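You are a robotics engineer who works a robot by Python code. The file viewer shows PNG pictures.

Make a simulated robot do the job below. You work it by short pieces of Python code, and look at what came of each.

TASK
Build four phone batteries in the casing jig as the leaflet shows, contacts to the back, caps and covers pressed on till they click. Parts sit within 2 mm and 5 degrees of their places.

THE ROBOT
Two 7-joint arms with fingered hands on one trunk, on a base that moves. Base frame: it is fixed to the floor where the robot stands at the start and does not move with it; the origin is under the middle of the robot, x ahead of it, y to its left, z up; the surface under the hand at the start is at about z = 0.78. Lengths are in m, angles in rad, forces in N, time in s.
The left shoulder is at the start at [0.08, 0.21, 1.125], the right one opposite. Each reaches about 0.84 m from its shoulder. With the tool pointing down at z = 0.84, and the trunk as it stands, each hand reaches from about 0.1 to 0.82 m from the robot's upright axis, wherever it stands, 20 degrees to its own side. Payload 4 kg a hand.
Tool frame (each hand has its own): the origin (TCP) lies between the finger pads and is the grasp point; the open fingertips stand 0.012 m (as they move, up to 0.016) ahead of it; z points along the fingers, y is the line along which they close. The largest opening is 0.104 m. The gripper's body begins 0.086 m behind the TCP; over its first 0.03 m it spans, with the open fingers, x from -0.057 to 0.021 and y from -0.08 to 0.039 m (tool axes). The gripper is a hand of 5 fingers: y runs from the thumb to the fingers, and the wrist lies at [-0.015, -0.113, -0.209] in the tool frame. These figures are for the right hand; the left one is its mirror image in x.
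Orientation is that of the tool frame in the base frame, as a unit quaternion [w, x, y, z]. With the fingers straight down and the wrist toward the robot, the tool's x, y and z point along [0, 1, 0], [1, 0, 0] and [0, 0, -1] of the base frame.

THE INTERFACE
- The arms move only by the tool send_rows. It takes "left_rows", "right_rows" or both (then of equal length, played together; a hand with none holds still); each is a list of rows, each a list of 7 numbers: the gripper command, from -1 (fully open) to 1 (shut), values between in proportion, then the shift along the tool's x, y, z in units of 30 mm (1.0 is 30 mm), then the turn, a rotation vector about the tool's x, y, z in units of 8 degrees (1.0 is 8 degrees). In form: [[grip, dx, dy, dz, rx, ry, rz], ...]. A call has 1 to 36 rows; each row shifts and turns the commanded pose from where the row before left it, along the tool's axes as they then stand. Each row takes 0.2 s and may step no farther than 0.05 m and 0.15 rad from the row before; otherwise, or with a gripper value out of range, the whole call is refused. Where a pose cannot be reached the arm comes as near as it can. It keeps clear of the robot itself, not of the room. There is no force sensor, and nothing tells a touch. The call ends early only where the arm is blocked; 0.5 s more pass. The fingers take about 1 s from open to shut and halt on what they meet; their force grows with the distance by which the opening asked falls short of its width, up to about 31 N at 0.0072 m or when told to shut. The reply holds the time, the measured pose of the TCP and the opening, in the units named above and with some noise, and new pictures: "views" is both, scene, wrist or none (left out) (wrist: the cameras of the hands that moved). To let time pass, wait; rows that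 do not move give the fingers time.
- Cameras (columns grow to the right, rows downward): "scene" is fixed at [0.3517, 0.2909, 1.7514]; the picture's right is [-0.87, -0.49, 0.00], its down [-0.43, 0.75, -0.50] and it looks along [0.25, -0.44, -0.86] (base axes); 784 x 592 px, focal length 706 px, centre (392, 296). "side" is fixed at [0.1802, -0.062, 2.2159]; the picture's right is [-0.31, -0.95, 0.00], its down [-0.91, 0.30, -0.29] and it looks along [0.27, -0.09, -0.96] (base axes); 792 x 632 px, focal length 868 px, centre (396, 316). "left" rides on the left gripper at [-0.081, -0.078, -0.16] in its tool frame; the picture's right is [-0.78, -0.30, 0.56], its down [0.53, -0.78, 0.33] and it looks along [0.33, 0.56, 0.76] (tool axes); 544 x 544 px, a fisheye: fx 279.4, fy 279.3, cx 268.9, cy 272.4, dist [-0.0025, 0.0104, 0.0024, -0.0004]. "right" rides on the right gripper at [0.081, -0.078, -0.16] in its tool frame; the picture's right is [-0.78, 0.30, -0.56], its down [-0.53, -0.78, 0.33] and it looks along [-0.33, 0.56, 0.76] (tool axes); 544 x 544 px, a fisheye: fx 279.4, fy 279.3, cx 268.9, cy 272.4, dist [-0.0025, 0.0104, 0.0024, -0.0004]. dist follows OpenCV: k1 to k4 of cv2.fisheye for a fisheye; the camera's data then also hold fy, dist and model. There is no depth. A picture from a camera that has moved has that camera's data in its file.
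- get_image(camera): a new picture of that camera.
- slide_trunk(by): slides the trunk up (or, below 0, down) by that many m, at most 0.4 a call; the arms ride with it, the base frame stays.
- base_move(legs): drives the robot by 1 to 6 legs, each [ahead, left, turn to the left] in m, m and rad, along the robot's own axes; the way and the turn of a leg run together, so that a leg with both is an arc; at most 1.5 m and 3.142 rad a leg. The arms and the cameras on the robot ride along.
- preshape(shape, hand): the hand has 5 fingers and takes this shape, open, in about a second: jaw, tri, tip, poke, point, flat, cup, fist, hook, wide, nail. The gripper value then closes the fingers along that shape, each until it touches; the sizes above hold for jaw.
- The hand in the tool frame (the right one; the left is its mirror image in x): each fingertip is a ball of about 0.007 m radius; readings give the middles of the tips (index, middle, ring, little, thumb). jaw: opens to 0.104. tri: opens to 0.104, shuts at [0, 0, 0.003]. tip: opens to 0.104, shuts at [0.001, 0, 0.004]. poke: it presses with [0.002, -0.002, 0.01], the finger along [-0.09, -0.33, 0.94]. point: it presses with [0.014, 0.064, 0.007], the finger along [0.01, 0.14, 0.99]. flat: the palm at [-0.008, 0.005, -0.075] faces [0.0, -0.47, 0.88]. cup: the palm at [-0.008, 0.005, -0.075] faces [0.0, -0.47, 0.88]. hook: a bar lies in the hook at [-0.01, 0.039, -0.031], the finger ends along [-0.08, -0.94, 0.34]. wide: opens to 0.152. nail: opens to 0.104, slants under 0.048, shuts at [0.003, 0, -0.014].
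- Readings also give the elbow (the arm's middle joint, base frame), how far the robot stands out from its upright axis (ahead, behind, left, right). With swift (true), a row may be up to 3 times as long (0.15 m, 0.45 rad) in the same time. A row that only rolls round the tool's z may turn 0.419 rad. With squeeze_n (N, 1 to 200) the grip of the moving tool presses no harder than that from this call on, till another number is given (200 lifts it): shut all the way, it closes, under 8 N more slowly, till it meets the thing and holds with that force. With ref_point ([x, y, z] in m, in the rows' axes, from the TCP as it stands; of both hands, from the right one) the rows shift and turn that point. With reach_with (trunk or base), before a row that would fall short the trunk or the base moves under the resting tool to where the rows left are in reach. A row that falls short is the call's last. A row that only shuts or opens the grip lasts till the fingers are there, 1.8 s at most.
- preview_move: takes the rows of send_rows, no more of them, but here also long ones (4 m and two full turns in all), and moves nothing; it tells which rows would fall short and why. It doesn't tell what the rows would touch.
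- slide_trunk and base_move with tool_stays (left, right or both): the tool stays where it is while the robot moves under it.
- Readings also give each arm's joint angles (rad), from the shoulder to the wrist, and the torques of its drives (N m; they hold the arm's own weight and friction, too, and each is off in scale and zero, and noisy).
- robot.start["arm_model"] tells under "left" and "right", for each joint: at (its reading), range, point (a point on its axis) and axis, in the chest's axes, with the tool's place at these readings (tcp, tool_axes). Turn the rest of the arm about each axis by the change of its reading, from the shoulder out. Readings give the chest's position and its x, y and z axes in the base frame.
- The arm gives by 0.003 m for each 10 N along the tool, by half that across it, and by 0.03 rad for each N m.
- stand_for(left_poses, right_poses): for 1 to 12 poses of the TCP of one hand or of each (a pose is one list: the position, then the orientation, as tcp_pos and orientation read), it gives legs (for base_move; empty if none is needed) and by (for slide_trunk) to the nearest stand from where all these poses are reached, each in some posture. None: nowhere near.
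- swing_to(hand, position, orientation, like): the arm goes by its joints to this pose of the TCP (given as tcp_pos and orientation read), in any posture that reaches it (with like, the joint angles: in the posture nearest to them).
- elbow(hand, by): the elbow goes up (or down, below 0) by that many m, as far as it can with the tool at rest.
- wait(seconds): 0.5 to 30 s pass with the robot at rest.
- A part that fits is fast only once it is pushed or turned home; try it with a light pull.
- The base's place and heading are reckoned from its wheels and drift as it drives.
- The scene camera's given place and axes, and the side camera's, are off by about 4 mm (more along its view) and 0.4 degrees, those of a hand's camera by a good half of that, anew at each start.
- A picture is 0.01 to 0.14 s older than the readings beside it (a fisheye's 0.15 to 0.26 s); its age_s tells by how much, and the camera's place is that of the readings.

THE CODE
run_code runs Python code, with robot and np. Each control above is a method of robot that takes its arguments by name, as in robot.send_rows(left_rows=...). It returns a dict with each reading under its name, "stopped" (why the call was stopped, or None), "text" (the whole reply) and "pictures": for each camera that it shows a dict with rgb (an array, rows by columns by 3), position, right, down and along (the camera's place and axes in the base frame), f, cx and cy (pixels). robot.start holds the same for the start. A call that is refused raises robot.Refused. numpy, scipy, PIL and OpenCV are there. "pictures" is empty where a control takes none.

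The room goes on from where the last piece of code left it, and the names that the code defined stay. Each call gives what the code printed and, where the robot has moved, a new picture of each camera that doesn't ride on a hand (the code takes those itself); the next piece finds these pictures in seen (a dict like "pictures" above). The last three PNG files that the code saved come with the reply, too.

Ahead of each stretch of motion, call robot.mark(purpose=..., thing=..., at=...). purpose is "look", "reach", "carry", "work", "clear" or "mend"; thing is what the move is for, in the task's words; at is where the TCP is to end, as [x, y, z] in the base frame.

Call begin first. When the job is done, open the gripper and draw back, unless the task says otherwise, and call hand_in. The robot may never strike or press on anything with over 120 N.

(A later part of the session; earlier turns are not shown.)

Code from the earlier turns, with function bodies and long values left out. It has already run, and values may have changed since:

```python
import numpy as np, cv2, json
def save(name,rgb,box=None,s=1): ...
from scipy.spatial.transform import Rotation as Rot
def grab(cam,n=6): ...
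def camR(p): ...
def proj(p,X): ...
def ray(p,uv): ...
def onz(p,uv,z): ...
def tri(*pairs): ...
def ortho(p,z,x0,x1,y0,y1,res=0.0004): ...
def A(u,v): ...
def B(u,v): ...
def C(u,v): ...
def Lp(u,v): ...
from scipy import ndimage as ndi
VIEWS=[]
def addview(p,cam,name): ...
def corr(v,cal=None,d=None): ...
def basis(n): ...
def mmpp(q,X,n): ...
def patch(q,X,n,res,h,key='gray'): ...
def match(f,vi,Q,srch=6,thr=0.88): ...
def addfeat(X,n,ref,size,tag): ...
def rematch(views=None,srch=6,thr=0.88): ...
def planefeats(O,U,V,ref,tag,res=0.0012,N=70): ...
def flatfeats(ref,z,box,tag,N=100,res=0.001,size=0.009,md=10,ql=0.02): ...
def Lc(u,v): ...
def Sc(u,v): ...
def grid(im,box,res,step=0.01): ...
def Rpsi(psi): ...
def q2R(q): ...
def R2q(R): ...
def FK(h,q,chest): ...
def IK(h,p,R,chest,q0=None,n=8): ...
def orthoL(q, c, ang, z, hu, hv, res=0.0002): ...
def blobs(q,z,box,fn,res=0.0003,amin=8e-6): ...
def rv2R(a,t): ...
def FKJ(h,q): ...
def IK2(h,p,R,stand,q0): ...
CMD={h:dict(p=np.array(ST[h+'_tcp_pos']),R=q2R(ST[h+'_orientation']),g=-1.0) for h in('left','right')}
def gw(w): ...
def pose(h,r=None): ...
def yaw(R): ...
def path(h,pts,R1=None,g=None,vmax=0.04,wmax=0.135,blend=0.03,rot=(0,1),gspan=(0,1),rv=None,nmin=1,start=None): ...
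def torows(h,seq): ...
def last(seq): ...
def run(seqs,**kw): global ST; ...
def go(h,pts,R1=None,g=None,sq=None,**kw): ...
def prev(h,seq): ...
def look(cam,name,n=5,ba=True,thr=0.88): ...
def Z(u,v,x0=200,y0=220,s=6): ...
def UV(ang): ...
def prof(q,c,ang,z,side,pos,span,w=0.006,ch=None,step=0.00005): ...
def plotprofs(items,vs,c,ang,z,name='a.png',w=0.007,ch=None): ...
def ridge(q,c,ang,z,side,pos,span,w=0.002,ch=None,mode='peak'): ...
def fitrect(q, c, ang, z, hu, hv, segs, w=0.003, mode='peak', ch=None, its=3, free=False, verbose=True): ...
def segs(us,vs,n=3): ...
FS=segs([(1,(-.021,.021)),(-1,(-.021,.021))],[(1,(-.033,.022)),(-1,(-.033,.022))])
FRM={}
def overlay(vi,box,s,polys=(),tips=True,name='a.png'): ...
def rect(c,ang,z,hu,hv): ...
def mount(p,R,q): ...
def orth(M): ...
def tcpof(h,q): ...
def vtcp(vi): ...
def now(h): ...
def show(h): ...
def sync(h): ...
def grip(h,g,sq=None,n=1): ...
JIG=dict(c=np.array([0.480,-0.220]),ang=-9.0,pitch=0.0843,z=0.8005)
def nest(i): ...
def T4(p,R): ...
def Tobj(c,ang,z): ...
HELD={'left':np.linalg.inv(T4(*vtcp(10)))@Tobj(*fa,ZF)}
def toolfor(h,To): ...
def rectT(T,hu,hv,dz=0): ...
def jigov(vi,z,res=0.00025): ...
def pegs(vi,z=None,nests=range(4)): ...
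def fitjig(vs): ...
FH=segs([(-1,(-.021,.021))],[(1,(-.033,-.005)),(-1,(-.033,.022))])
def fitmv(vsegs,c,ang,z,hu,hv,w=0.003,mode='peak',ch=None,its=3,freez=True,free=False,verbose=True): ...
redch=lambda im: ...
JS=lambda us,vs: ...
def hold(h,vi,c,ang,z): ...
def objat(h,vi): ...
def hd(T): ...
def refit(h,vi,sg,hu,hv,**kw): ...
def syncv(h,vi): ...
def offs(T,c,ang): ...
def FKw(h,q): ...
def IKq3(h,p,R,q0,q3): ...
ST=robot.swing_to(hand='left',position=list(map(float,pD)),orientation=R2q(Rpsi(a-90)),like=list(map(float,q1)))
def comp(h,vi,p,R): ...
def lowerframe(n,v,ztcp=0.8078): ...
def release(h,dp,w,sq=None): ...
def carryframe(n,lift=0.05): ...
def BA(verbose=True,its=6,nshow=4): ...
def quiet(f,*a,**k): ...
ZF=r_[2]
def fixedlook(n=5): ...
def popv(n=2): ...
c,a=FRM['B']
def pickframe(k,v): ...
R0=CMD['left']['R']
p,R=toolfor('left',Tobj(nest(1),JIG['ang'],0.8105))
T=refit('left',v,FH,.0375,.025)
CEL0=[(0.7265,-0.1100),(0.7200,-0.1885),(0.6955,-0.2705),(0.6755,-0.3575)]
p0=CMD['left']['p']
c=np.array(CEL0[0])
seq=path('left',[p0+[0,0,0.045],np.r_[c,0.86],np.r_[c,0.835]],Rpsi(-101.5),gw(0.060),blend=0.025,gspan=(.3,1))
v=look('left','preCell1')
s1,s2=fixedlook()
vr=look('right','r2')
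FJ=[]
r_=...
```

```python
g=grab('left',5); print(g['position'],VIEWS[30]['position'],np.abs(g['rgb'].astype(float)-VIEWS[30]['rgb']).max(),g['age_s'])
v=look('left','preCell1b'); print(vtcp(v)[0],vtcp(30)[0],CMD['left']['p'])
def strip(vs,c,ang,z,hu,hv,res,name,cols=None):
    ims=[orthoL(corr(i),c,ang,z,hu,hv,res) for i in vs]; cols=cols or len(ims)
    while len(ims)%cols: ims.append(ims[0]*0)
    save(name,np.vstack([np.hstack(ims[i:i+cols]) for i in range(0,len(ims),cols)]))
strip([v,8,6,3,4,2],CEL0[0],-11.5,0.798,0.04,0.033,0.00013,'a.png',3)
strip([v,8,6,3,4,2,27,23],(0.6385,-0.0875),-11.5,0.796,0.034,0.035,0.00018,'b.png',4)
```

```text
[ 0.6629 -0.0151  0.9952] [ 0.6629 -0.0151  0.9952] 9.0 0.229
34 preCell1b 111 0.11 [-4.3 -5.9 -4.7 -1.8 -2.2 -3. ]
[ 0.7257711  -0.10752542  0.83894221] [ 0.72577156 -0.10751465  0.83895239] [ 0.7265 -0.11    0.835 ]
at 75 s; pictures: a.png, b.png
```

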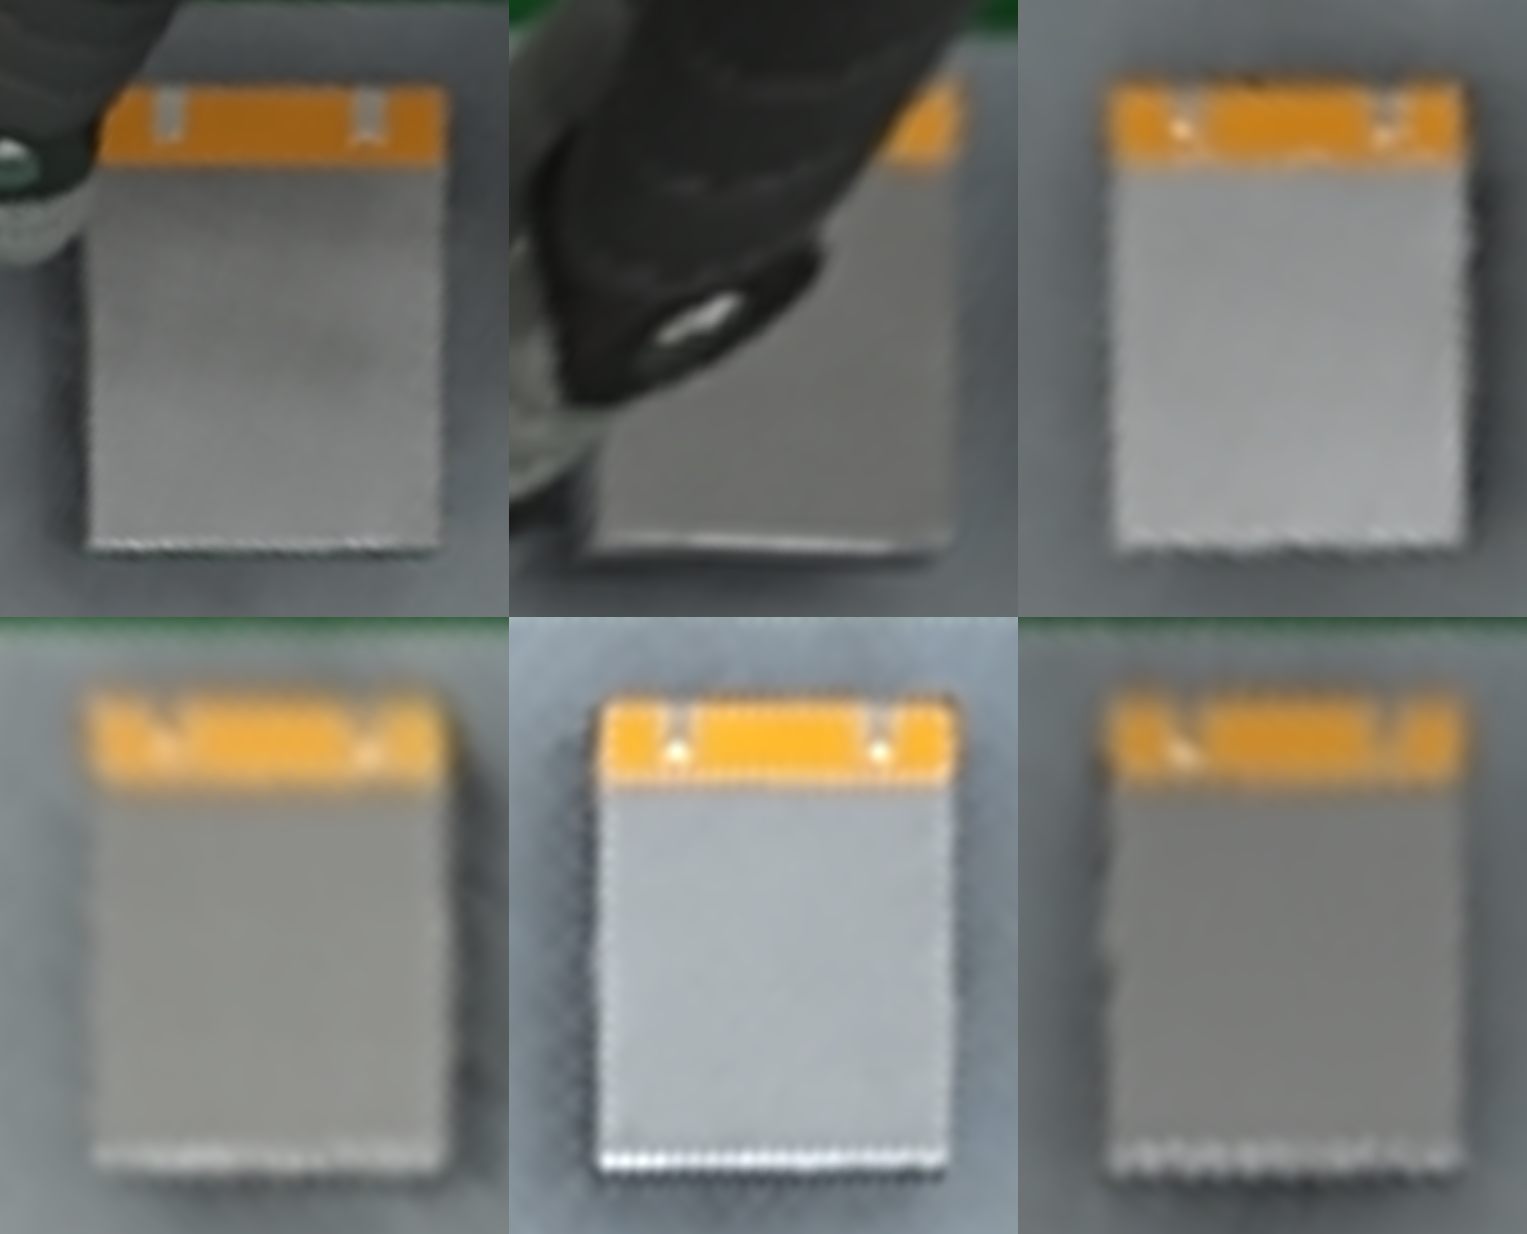

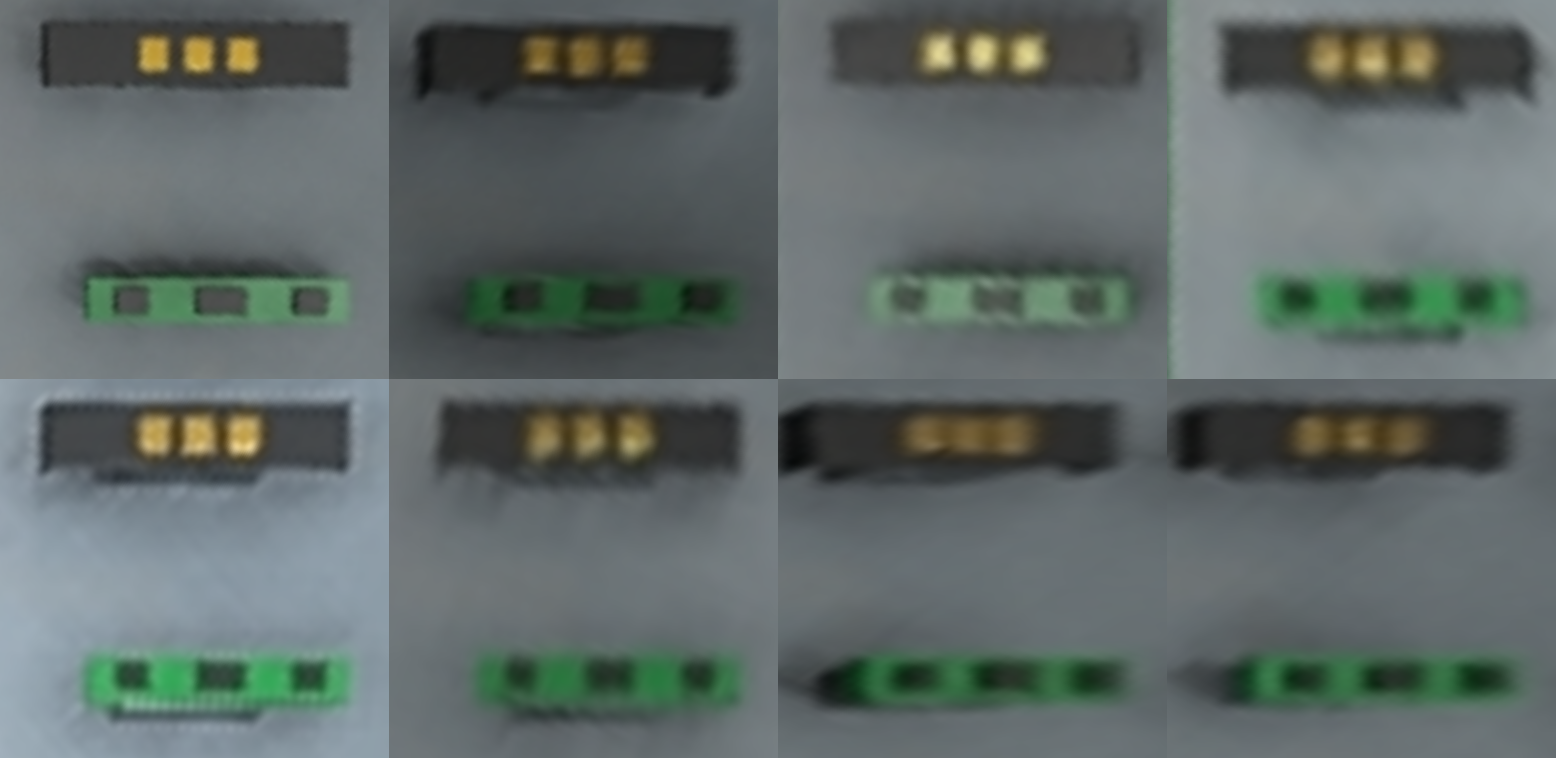

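```python
VIEWS[30]['loose']=True; VIEWS[34]['loose']=True; BA(1,nshow=1); quiet(fitjig,[0,1,2,3,4,5,6,7,8]); print(JIG)
ora=lambda im: im[...,0]-im[...,2]
OS=[('u',1,s) for s in((-.022,-.017),(-.009,0),(0,.009),(.017,.022))]+[('u',-1,s) for s in((-.02,-.01),(-.01,0),(0,.01),(.01,.02))]+[('v',1,(-.003,.003)),('v',-1,(-.003,.003))]
CEL=[]
for k in range(4):
    c=np.array(CEL0[k])+0.0238*UV(-11.5)[0][:2]
    r_=fitmv([(i,OS) for i in ((34,6,3,0,2,1) if k!=1 else (6,3,0,2,1,5))],c,-11.5,0.798,0.005,0.023,w=0.005,mode='bright',ch=ora,free=True,its=4); CEL.append(r_)
cc=CEL[0][0]-0.025*UV(CEL[0][1])[0][:2]
plotprofs([('u',-.030,(-.015,.015)),('v',.023,(-.025,-.005)),('v',-.023,(-.025,-.005))],[34,6,3,4,8,27],cc,CEL[0][1],CEL[0][2],'a.png')
gold=lambda im: im[...,0]-im[...,2]
GS=[('u',s,(t-.002,t+.002)) for s in(1,-1) for t in(-.008,0,.008)]+[('v',1,(-.002,.002)),('v',-1,(-.002,.002))]
rc=fitmv([(i,GS) for i in (34,6,3,4,8,2)],np.array((0.6385,-0.0875))+0.0243*UV(-11.5)[0][:2],-11.5,0.796,0.003,0.0105,w=0.003,mode='bright',ch=gold,free=True,its=4)
plotprofs([('u',-.006,(.016,.024)),('u',.006,(.016,.024)),('v',.027,(-.003,.003)),('v',-.027,(-.003,.003)),('u',-.006,(.0255,.027)),('u',-.006,(-.008,.008))],[34,6,3,4,8,27],*rc,'b.png')
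```

```text
34 preCell1b 111 0.11 [-5.3 -6.1 -4.9 -2.  -2.8 -3.5]
{'c': array([ 0.4803982 , -0.22185698]), 'ang': np.float64(-9.147282469008724), 'pitch': np.float64(0.08484782892893633), 'z': np.float64(0.8003647772534628)}
fit [ 0.7494 -0.1168] -11.5 z 0.7984 h 4.87 22.47 n 60 mad 0.19 out 8
fit [ 0.7428 -0.1952] -11.52 z 0.7988 h 4.96 22.83 n 60 mad 0.26 out 11
fit [ 0.7171 -0.2774] -11.94 z 0.7984 h 4.9 22.81 n 60 mad 0.19 out 7
fit [ 0.6971 -0.3651] -11.8 z 0.7986 h 4.84 22.79 n 60 mad 0.16 out 11
fit [ 0.6625 -0.0937] -11.78 z 0.795 h 3.39 10.72 n 48 mad 0.18 out 8
at 75 s; pictures: a.png, b.png
```

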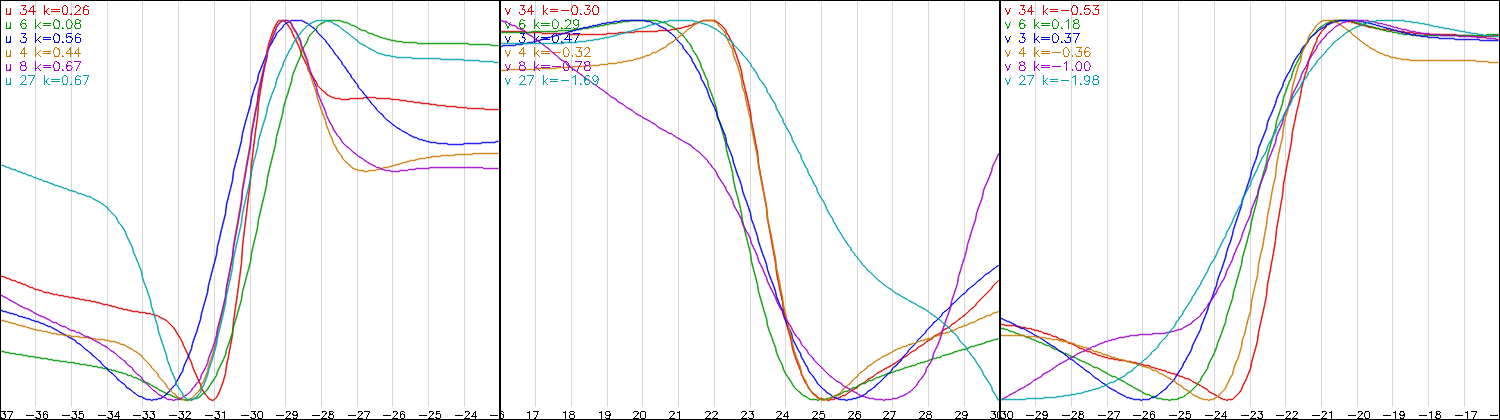

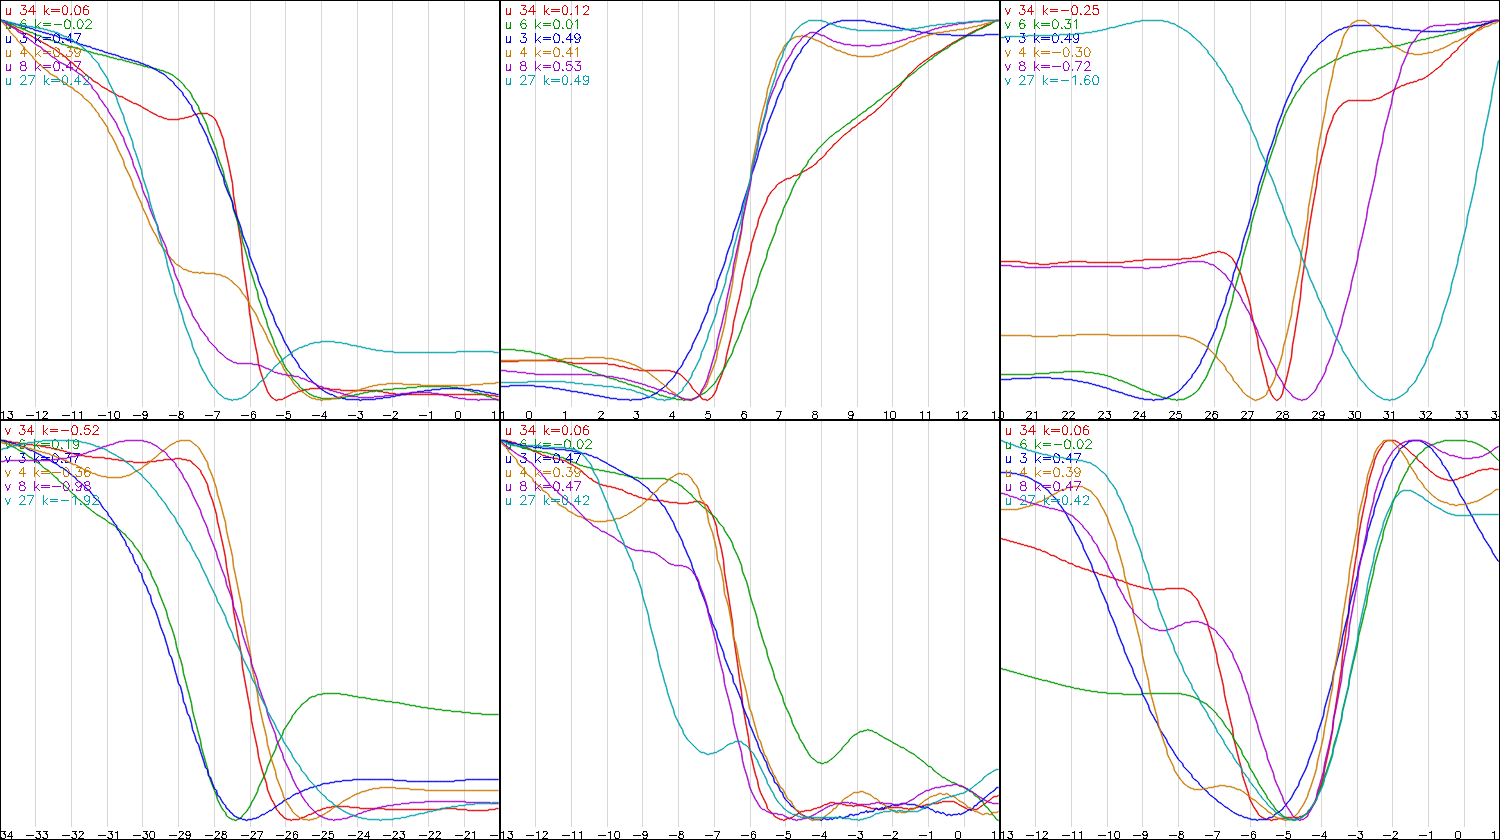

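```python
ZC=0.7985
def cellpose(k,extra=()):
    c,a,z=CEL[k]
    r_=quiet(fitmv,[(i,OS) for i in tuple(extra)+(6,3,0,2,1)],c,a,z,0.005,0.023,w=0.002,mode='bright',ch=ora); CEL[k]=r_
    return r_[0]-0.025*UV(r_[1])[0][:2],r_[1],r_[2]
def closeat(h,p,R,w,sq,vmax=0.015,dw=0.004):
    seq=path(h,[p],R,gw(w),vmax=vmax,rot=(0,.6),gspan=(0,.5)); seq+=[(p,R,gw(w)),(p,R,gw(w-dw)),(p,R,1.0)]
    run({h:seq},squeeze_n=sq)
c,a,z=cellpose(0); a=-11.7; print(c,a,z)
p=np.r_[c+0.002*UV(a)[0][:2],z+0.0010]-[0.0005,0.0005,0]
closeat('left',p,Rpsi(a-90),0.058,6)
v=look('left','gripCell1'); print(vtcp(v)[0],ST['left_fingertips'])
CH=[('u',-1,s,-0.030,'up') for s in((-.02,-.008),(-.008,.008),(.008,.02))]+[('v',1,s,0.0232,'down') for s in((-.028,-.02),(-.02,-.012))]+[('v',-1,s,-0.0226,'up') for s in((-.028,-.02),(-.02,-.012),(.02,.028))]
r_=fitmv([(v,CH)],c,a,z,.03,.023,freez=False,w=0.002); hold('left',v,*r_); print(HELD['left'][:3].round(4))
overlay(v,(220,220,400,410),7,[rectT(objat('left',v),.030,.023)],tips=False)
```

```text
[ 0.72499584 -0.11148818] -11.7 0.7985602505142988
left t 77.9 p [ 0.7277 -0.1113  0.7989] yaw -101.67 err mm [ 1.2  1.1 -0.6] deg [0.01 0.3  0.03] w 0.0436 stop None
35 gripCell1 91 0.08 [-0.2  0.7  0.  -0.2 -0.7  0.4]
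[ 0.72731817 -0.11199646  0.79889523] [[-0.0093, 0.0277, 0.0043], [0.0087, 0.0283, 0.0043], [0.0245, -0.0066, -0.06], [0.0363, -0.0079, -0.0661], [-0.0004, -0.0295, 0.0031]]
fit [ 0.7253 -0.1123] -11.91 z 0.7986 h 30.0 23.0 n 8 mad 0.1 out 0
[[ 1.      0.004  -0.0057 -0.0019]
 [ 0.004  -1.      0.0003  0.0007]
 [-0.0057 -0.0003 -1.      0.0003]]
at 78 s; pictures: scene, side, a.png
```

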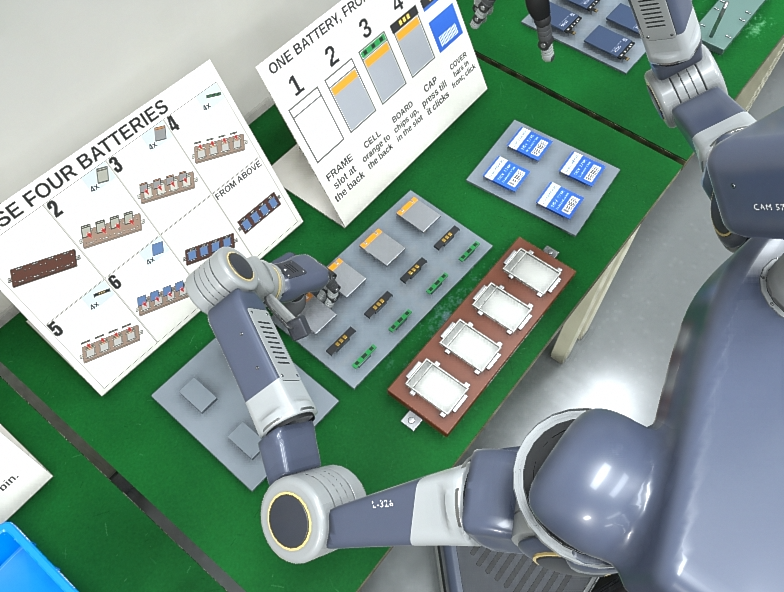

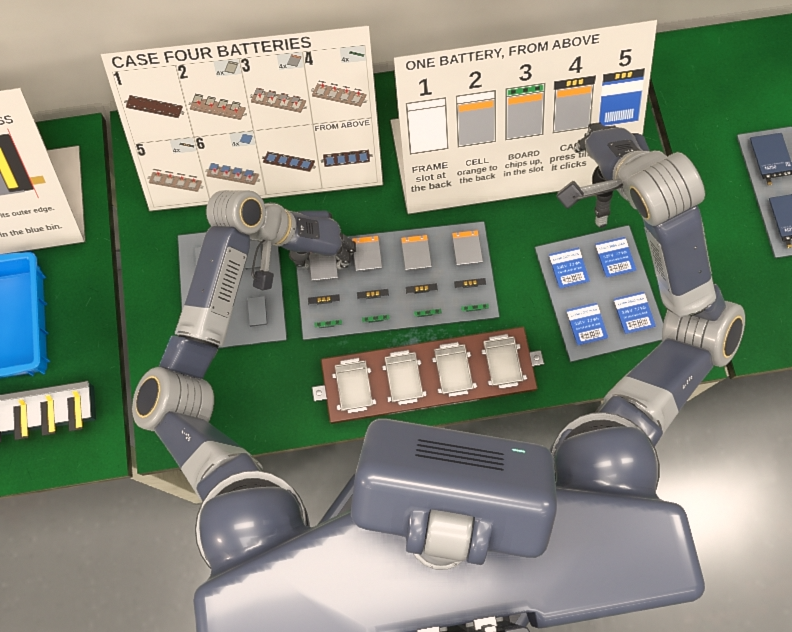

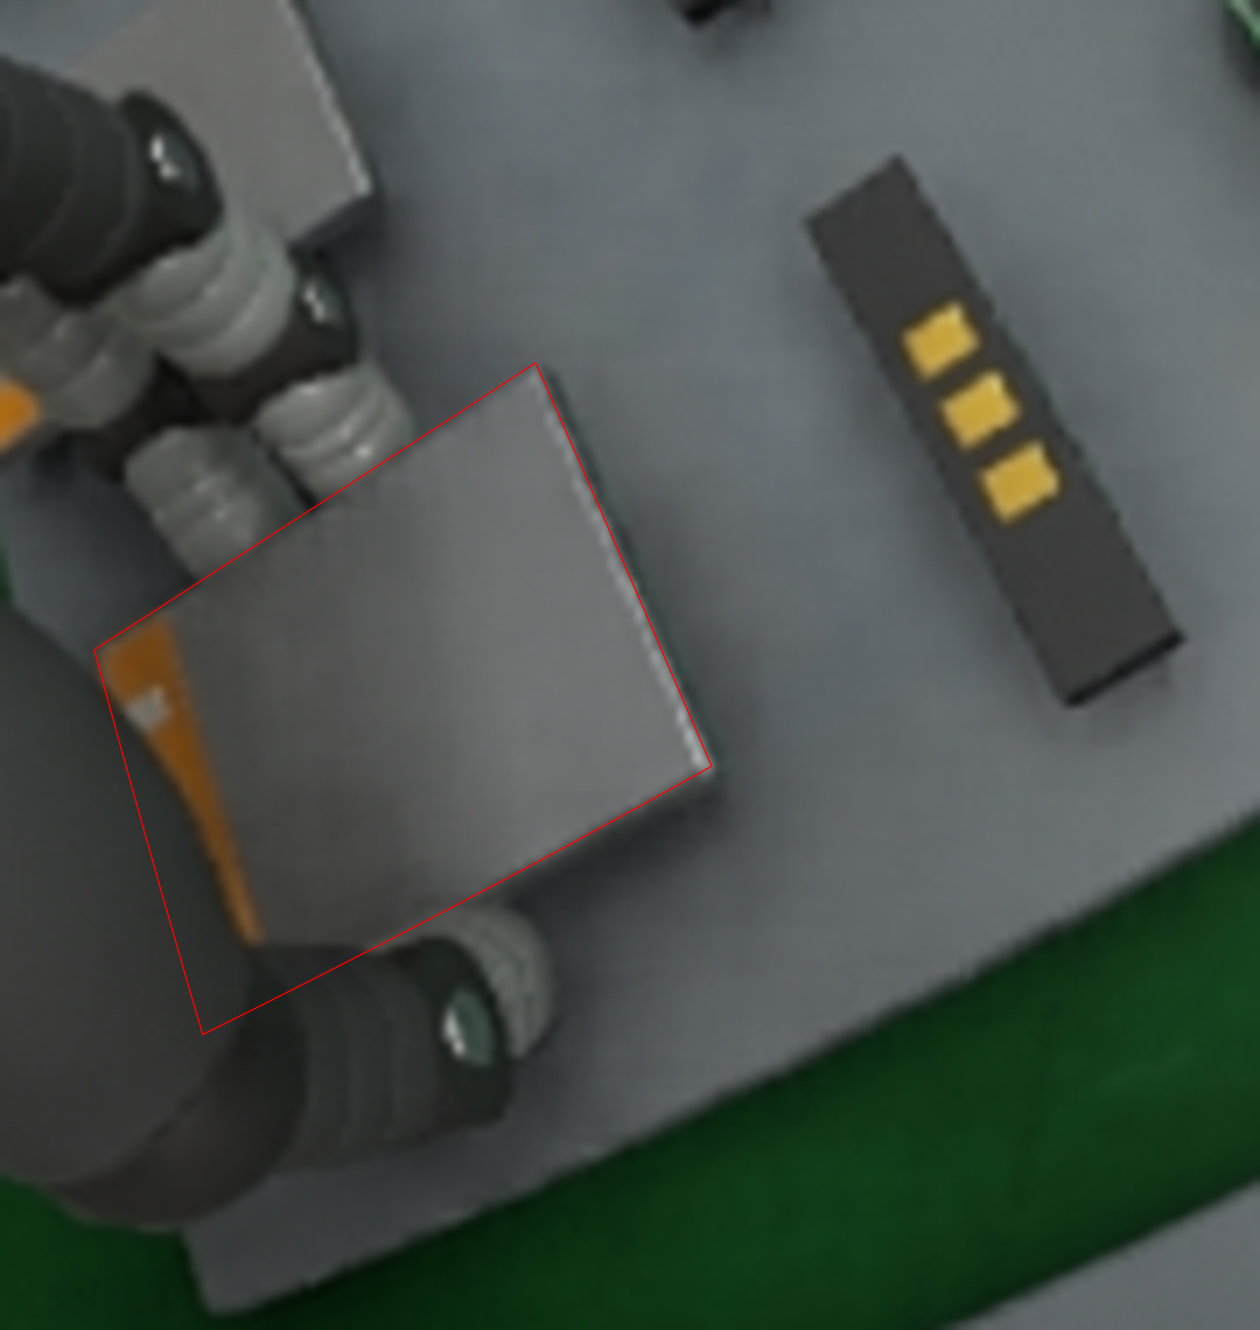

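```python
FV=[31,32,30,33]
def framepose(n,extra=()):
    r_=quiet(fitmv,[(i,FS) for i in FV]+list(extra),*FJ[n],.0375,.025,w=0.002); FJ[n]=r_; return r_
def infr(n,u,v=0):
    c,a,z=FJ[n]; U,V=UV(a); return c+u*U[:2]+v*V[:2],a,z
def carry(h,To,lift=0.035,over=0.025,hold_=3,vmax=0.04):
    p0=CMD[h]['p']; p,R=toolfor(h,To); g=CMD[h]['g']; R0=CMD[h]['R']
    run({h:[(p0+[0,0,z],R0,g) for z in (0.004,0.012)]+path(h,[p0+[0,0,lift],p+[0,0,over],p+[0,0,.002]],R,rot=(.1,.85),blend=0.02,vmax=vmax,start=dict(p=p0+[0,0,.012],R=R0,g=g))+[(p,R,g)]*(1+hold_)})
framepose(0); c,a,z=infr(0,-0.0055)
robot.mark(purpose="carry",thing="first cell into frame 1",at=[float(c[0]),float(c[1]),0.8155])
carry('left',Tobj(c,a,z+0.0165))
print(ST['left_elbow'])
v=look('left','hovC1'); T=objat('left',v); framepose(0); offs(T,*infr(0,-0.0055)[:2]); print(vtcp(v)[0],CMD['left']['p'],FJ[0])
overlay(v,(220,200,410,410),6,[rectT(T,.030,.023),rect(*FJ[0],.0375,.025)],tips=False)
plotprofs([('u',-.030,(-.015,.015)),('v',.023,(-.028,-.012)),('v',-.023,(-.028,-.012))],[v],T[:2,3],hd(T),T[2,3],'b.png')
```

```text
left t 81.0 p [ 0.4995 -0.0945  0.8192] yaw -98.82 err mm [2.4 0.4 0.3] deg [-0.02 -0.02 -0.13] w 0.0432 stop None
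[0.372, 0.2233, 0.8742]
36 hovC1 75 0.11 [ 0.  -0.9  1.3  0.2  0.2  0. ]
  off u,v mm 2.33 0.88 deg -0.19 z 0.8188 tilt [-0.1   0.03]
[ 0.49959259 -0.09438083  0.81912081] [ 0.49715636 -0.09488795  0.81890919] (array([ 0.50060354, -0.09615676]), np.float64(-8.894308991798829), np.float64(0.8020779733317958))
at 81 s; pictures: scene, side, a.png, b.png
```

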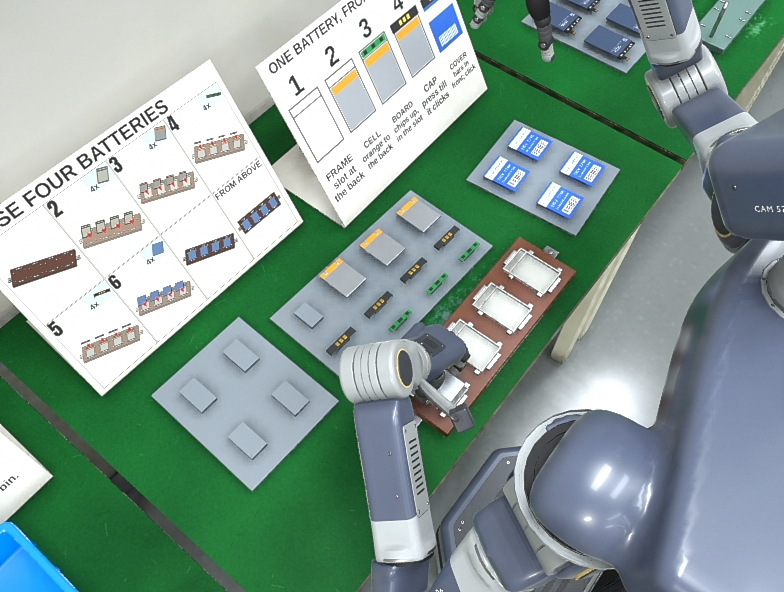

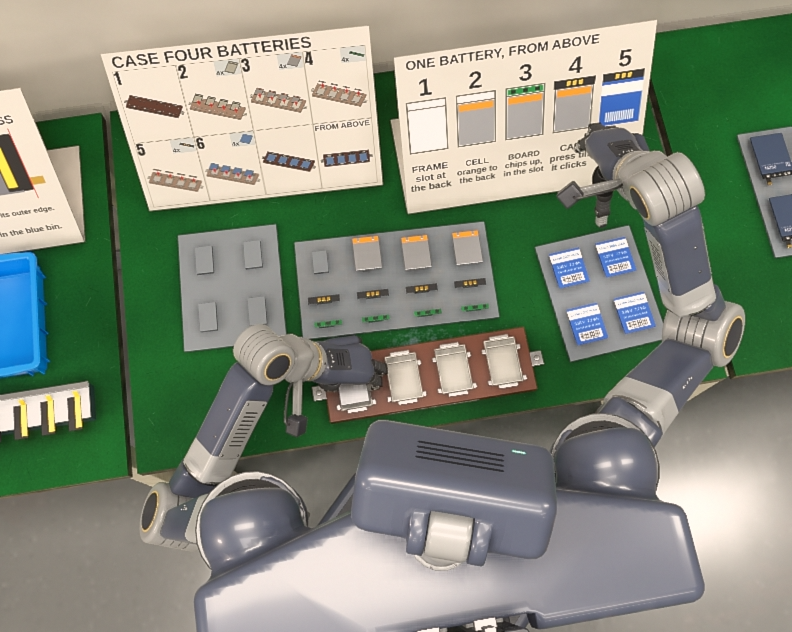

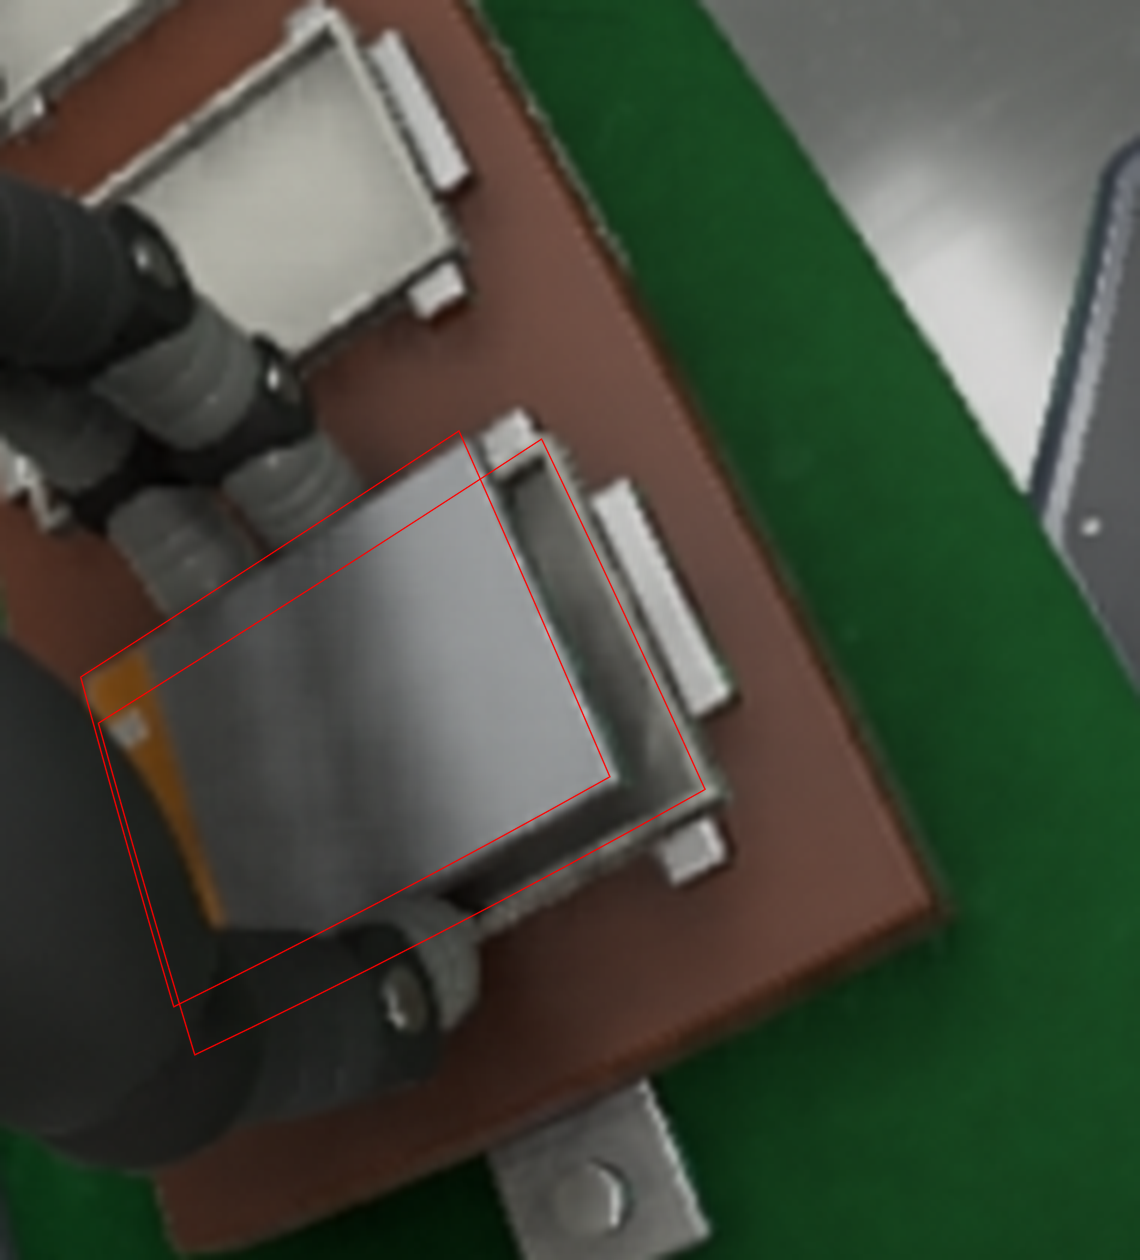

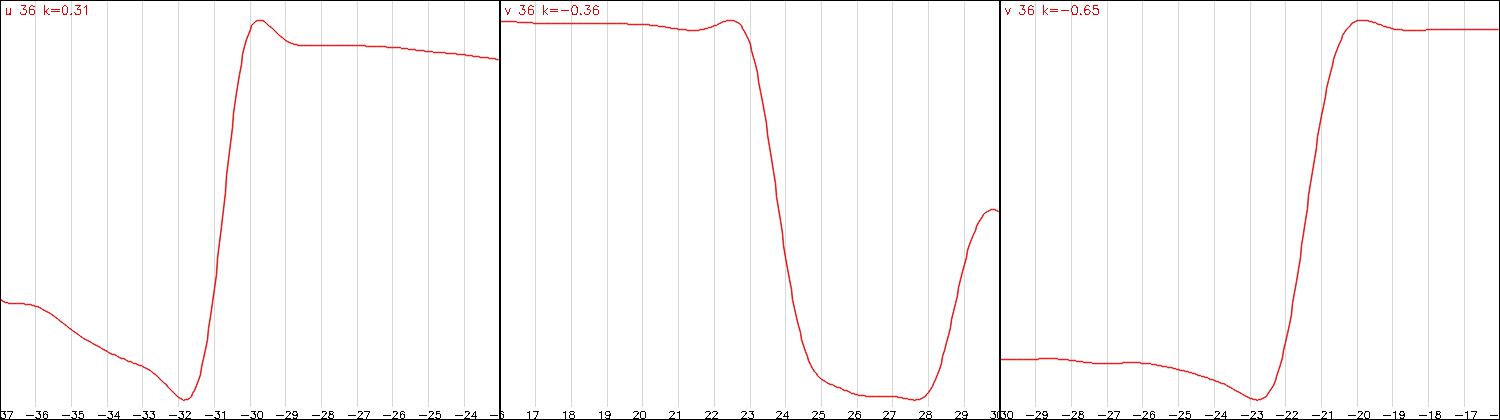

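```python
def edge6(q,T,e,w):
    side,pos,span,mode,ch=e[:5]; ze=e[5] if len(e)>5 else 0
    N,Tn=(T[:3,0],T[:3,1]) if side=='u' else (T[:3,1],T[:3,0]); Zv=T[:3,2]
    s=np.arange(pos-w,pos+w,0.00005); t=np.arange(span[0],span[1],0.0002)
    P=T[:3,3]+ze*Zv+s[:,None,None]*N+t[None,:,None]*Tn; uv=proj(q,P).astype(np.float32)
    im=q['gray'] if ch is None else ch(q['rgb'].astype(np.float32))
    p=ndi.gaussian_filter1d(cv2.remap(im,uv[...,0],uv[...,1],cv2.INTER_CUBIC).mean(1).astype(float),3,mode='nearest')
    if mode=='peak': d=p-0.7*ndi.gaussian_filter1d(p,25,mode='nearest')
    elif mode=='any': d=np.abs(np.gradient(p))
    else: d=np.gradient(p)*(1 if mode=='up' else -1)
    i=d.argmax(); X=T[:3,3]+ze*Zv+pos*N+np.mean(span)*Tn; dv=X-q['position']; G=N+Zv*(dv@N)/-(dv@Zv)
    return s[i]-pos,(0<i<len(s)-1 and d[i]>0.15),np.r_[G,np.cross(X-T[:3,3],G)]
def fit6(ves,T0,sig=(.002,.002,.0015,3,3,3),w=0.0025,se=0.00015,verbose=True):
    T=T0.copy(); sg=np.r_[sig[:3],np.radians(sig[3:])]; B6=np.kron(np.eye(2),T0[:3,:3])
    for it in range(4):
        J=[];b=[];ws=[]
        for vi,E in ves:
            q=corr(vi); wv=min(1,0.0009/mmpp(q,T[:3,3],np.array([0,0,1.]))[0])
            for e in E:
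                o,ok,j=edge6(q,T,e,w if it==0 else min(w,0.0014))
                if ok: J.append(j@B6);b.append(o);ws.append(wv)
        J=np.array(J);b=np.array(b);ws=np.array(ws)
        x0=B6.T@np.r_[T[:3,3]-T0[:3,3],Rot.from_matrix(T[:3,:3]@T0[:3,:3].T).as_rotvec()]; ww=ws/se
        for k in range(8):
            x=np.linalg.lstsq(np.r_[J*ww[:,None],np.diag(1/sg)],np.r_[b*ww,-x0/sg],rcond=None)[0]; r=b-J@x; ww=ws/se/np.sqrt(1+(r/0.0003)**2)
        x=B6@x; T=T4(T[:3,3]+x[:3],Rot.from_rotvec(x[3:]).as_matrix()@T[:3,:3])
    x0=B6.T@np.r_[T[:3,3]-T0[:3,3],Rot.from_matrix(T[:3,:3]@T0[:3,:3].T).as_rotvec()]
    if verbose: print('  fit6 d mm',(x0[:3]*1e3).round(2),'deg',np.degrees(x0[3:]).round(2),'res',(r*1e3).round(1))
    return T
def calib(vi,T,E):
    q=corr(vi); out=[]
    for e in E:
        o,ok,_=edge6(q,T,e,0.001)
        if ok: out.append((e[0],e[1]+o)+tuple(e[2:]))
    return out
CE=[('u',-.030,s,'up',None) for s in((-.02,-.008),(-.008,.008),(.008,.02))]+[('v',.0232,s,'down',None) for s in((-.028,-.02),(-.02,-.012))]+[('v',-.0226,s,'up',None) for s in((-.028,-.022),(-.022,-.015))]+[('u',.020,s,'up',ora) for s in((-.02,-.01),(-.01,0),(0,.012))]+[('v',-.0226,(.022,.028),'up',ora),('v',-.015,(.0245,.027),'down',ora),('u',.023,(-.0145,-.0115),'down',ora)]
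Tg=objat('left',35); CEc=calib(35,Tg,CE); print([round(e[1]*1e3,2) for e in CEc])
T=fit6([(36,CEc)],objat('left',36),sig=(.0015,.0015,.001,1.5,4,2)); offs(T,*infr(0,-0.0055)[:2])
FE=[('u',-.0375,s,'peak',None) for s in((-.022,-.008),(-.008,.008),(.008,.022))]+[('v',.025,s,'peak',None) for s in((-.036,-.029),(-.029,-.021))]
Tf=fit6([(36,FE)],Tobj(*FJ[0]),sig=(.001,.001,.00005,.01,.01,.5))
```

```text
[np.float64(-30.0), np.float64(-30.05), np.float64(-30.0), np.float64(22.95), np.float64(23.0), np.float64(-22.25), np.float64(-22.35), np.float64(19.9), np.float64(20.15), np.float64(19.9), np.float64(-22.1), np.float64(-15.0), np.float64(23.05)]
  fit6 d mm [-0.58  0.79  0.2 ] deg [ 0.22 -1.03  0.26] res [-0.   0.  -0.   0.  -0.1 -0.1  0.   0.1 -0.2  0.1 -0.1  0.1 -0. ]
  off u,v mm 1.76 1.68 deg 0.07 z 0.819 tilt [-1.15 -0.03]
  fit6 d mm [-0.16  0.29 -0.  ] deg [-0.   -0.   -0.03] res [ 0.  -0.  -0.   0.1 -0. ]
at 81 s; pictures: none, as the robot has not moved
```

```python
def setheld(h,vi,T): HELD[h]=np.linalg.inv(T4(*vtcp(vi)))@T
def align(h,vi,T,c,a,ztcp,hold_=3,level=False):
    # turn about the vertical and shift so that the held part comes over c with heading a
    pm,Rm=vtcp(vi); Rz=rv2R([0,0,1],np.radians(a-hd(T)))
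    if level: Rz=rv2R([0,0,1],np.radians(a))@T[:3,:3].T
    p=np.r_[c,T[2,3]]+Rz@(pm-T[:3,3]); p[2]=ztcp; p,R=comp(h,vi,p,Rz@Rm)
    p0=CMD[h]['p']; g=CMD[h]['g']; pm_=np.r_[p[:2],p0[2]+(p[2]-p0[2])*.3]
    run({h:[(pm_,R,g),((pm_+p)/2,R,g)]+[(p,R,g)]*hold_})
def tgt(Tf,u): return (Tf[:3,3]+u*Tf[:3,0])[:2],hd(Tf)
def cellcheck(n,name):
    v=look('left',name); T=fit6([(v,CEc)],objat('left',v),sig=(.0015,.0015,.001,1.5,3,2)); setheld('left',v,T); framepose(n)
    Tf=fit6([(v,FE)],Tobj(*FJ[n]),sig=(.0004,.0004,.00005,.01,.01,.2)); offs(T,*tgt(Tf,-0.0055)); print('  tcp',vtcp(v)[0].round(4),'rim',round(FJ[n][2],4))
    overlay(v,(220,200,410,410),6,[rectT(T,.030,.023),rectT(Tf,.0375,.025)],tips=False)
    return v,T,Tf
setheld('left',36,T)
align('left',36,T,*tgt(Tf,-0.0055),FJ[0][2]+0.0137)
v,T,Tf=cellcheck(0,'relC1')
```

```text
left t 82.1 p [ 0.4974 -0.0957  0.8159] yaw -98.81 err mm [2.4 0.2 0.3] deg [ 0.01 -0.13 -0.02] w 0.0432 stop None
37 relC1 78 0.11 [ 0.5  0.2 -0.   0.   0.5  0. ]
  fit6 d mm [-0.11  0.13  0.3 ] deg [ 0.26 -0.08  0.02] res [-0.   0.  -0.   0.  -0.  -0.1  0.   0.1 -0.   0.1  0.   0.  -0.1]
  fit6 d mm [-0.11  0.26 -0.  ] deg [-0.   -0.   -0.02] res [-0. -0. -0. -0.  0.]
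  off u,v mm -0.02 0.21 deg 0.15 z 0.8159 tilt [-1.27 -0.29]
  tcp [ 0.4976 -0.0955  0.8157] rim 0.802
at 82 s; pictures: scene, side, a.png
```

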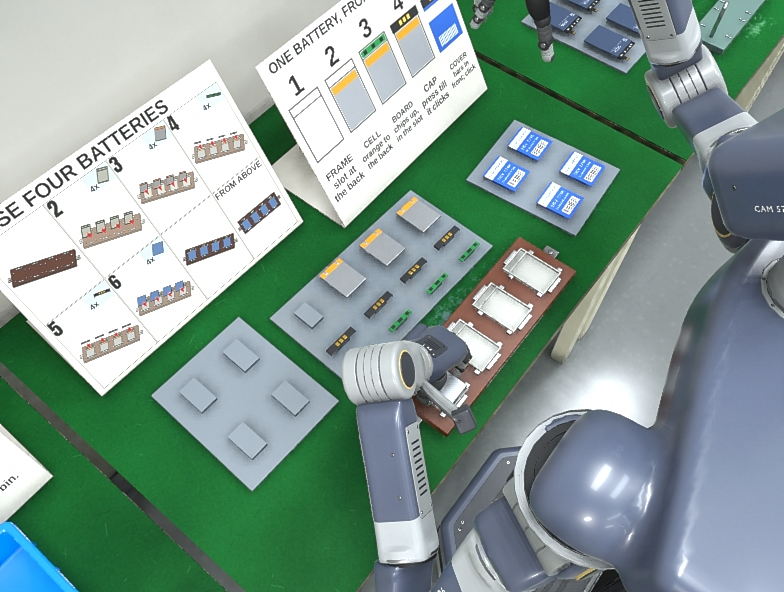

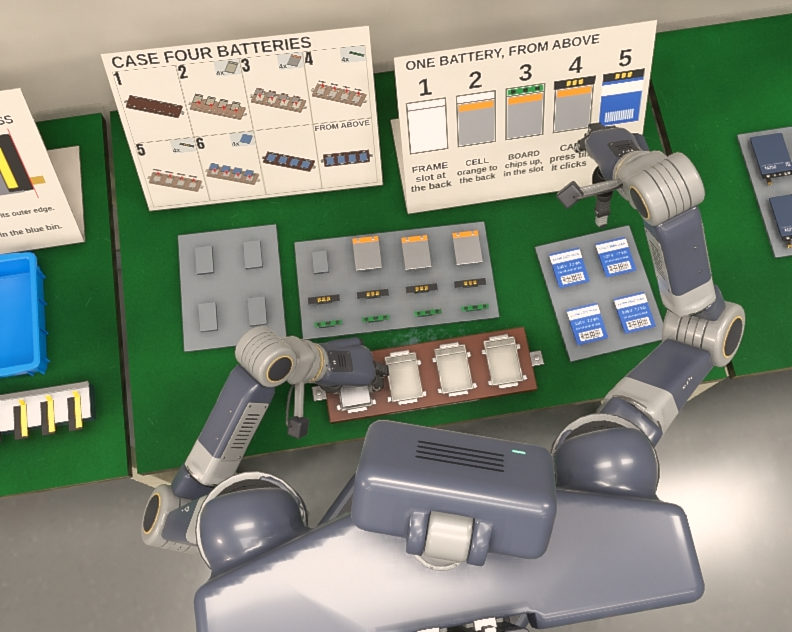

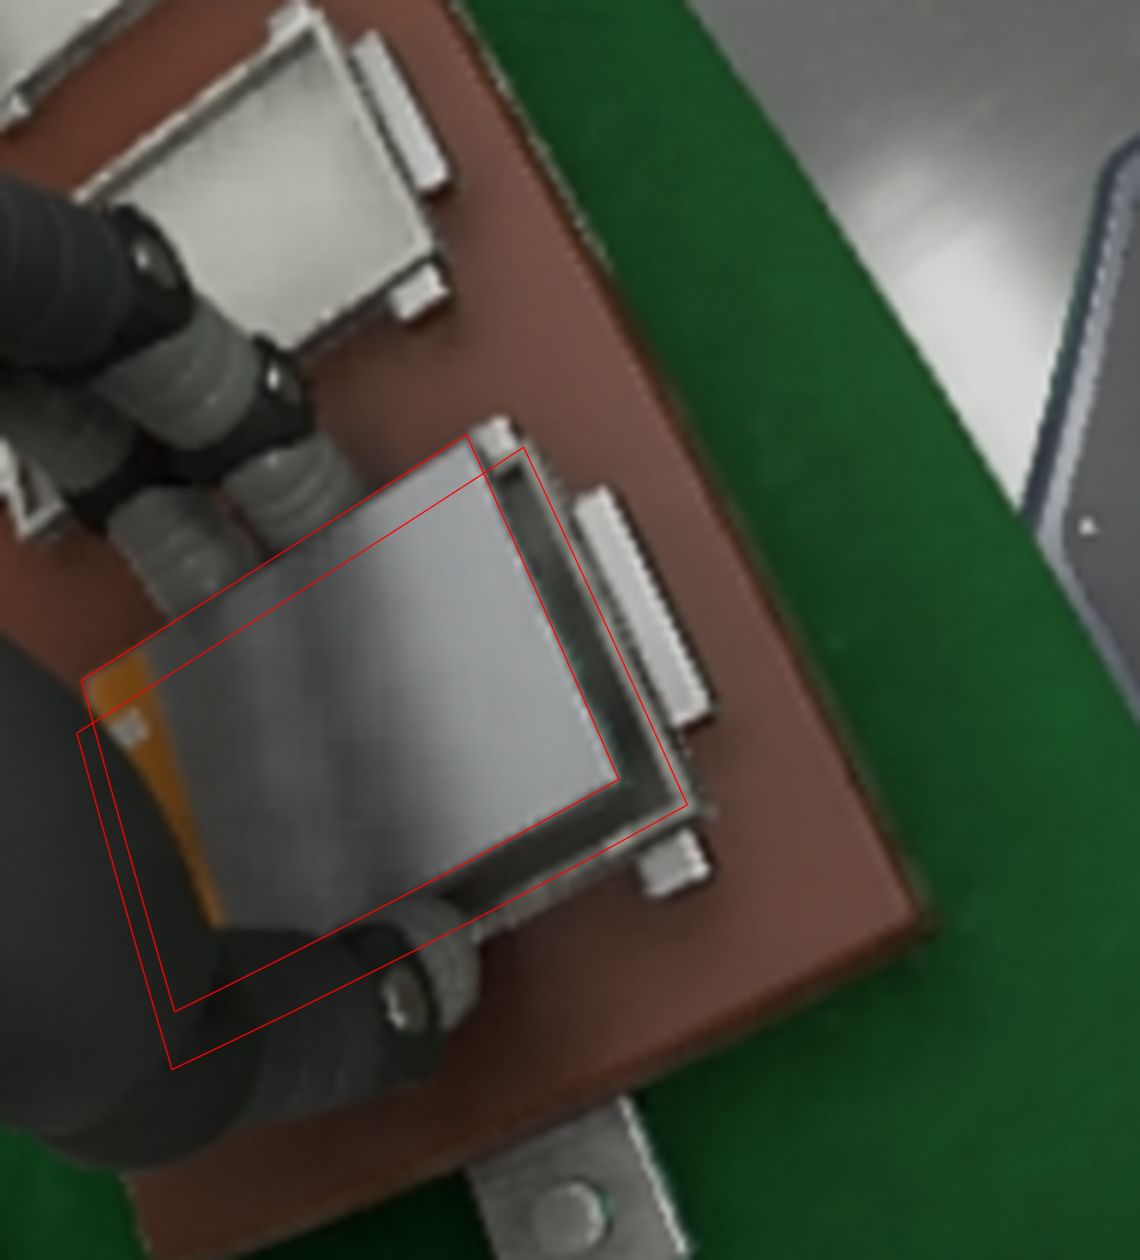

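```python
def opento(h,ws):
    c=CMD[h]; run({h:[(c['p'],c['R'],gw(w)) for w in ws]})
opento('left',[0.052,0.056])
def cellseat(n,name):
    v=look('left',name); framepose(n); Tf=fit6([(v,FE)],Tobj(*FJ[n]),sig=(.001,.001,.00005,.01,.01,.5))
    c,a=tgt(Tf,-0.0055); T=fit6([(v,CEc)],Tobj(c,a,FJ[n][2]-0.0005),sig=(.001,.001,.0003,.2,.2,2)); offs(T,c,a)
    overlay(v,(220,200,410,410),6,[],tips=False); return v
v=cellseat(0,'seatC1')
```

```text
left t 83.8 p [ 0.4973 -0.0957  0.8161] yaw -98.82 err mm [2.2 0.2 0.5] deg [ 0.01 -0.11 -0.04] w 0.0545 stop None
38 seatC1 73 0.1 [0.7 0.3 0.  0.3 0.  0.2]
  fit6 d mm [ 0.03  0.81 -0.  ] deg [ 0.   -0.   -0.25] res [-0.  0.  0.  0.  0.]
  fit6 d mm [ 0.01 -0.39 -0.07] deg [-0.06  0.07 -0.58] res [ 0.2  0.1 -0.1  0.1  0.  -0.   0.   0.1 -0.2  0.  -0.2  0.1 -0.2]
  off u,v mm 0.01 -0.39 deg -0.58 z 0.8015 tilt [0.08 0.04]
at 84 s; pictures: scene, side, a.png
```

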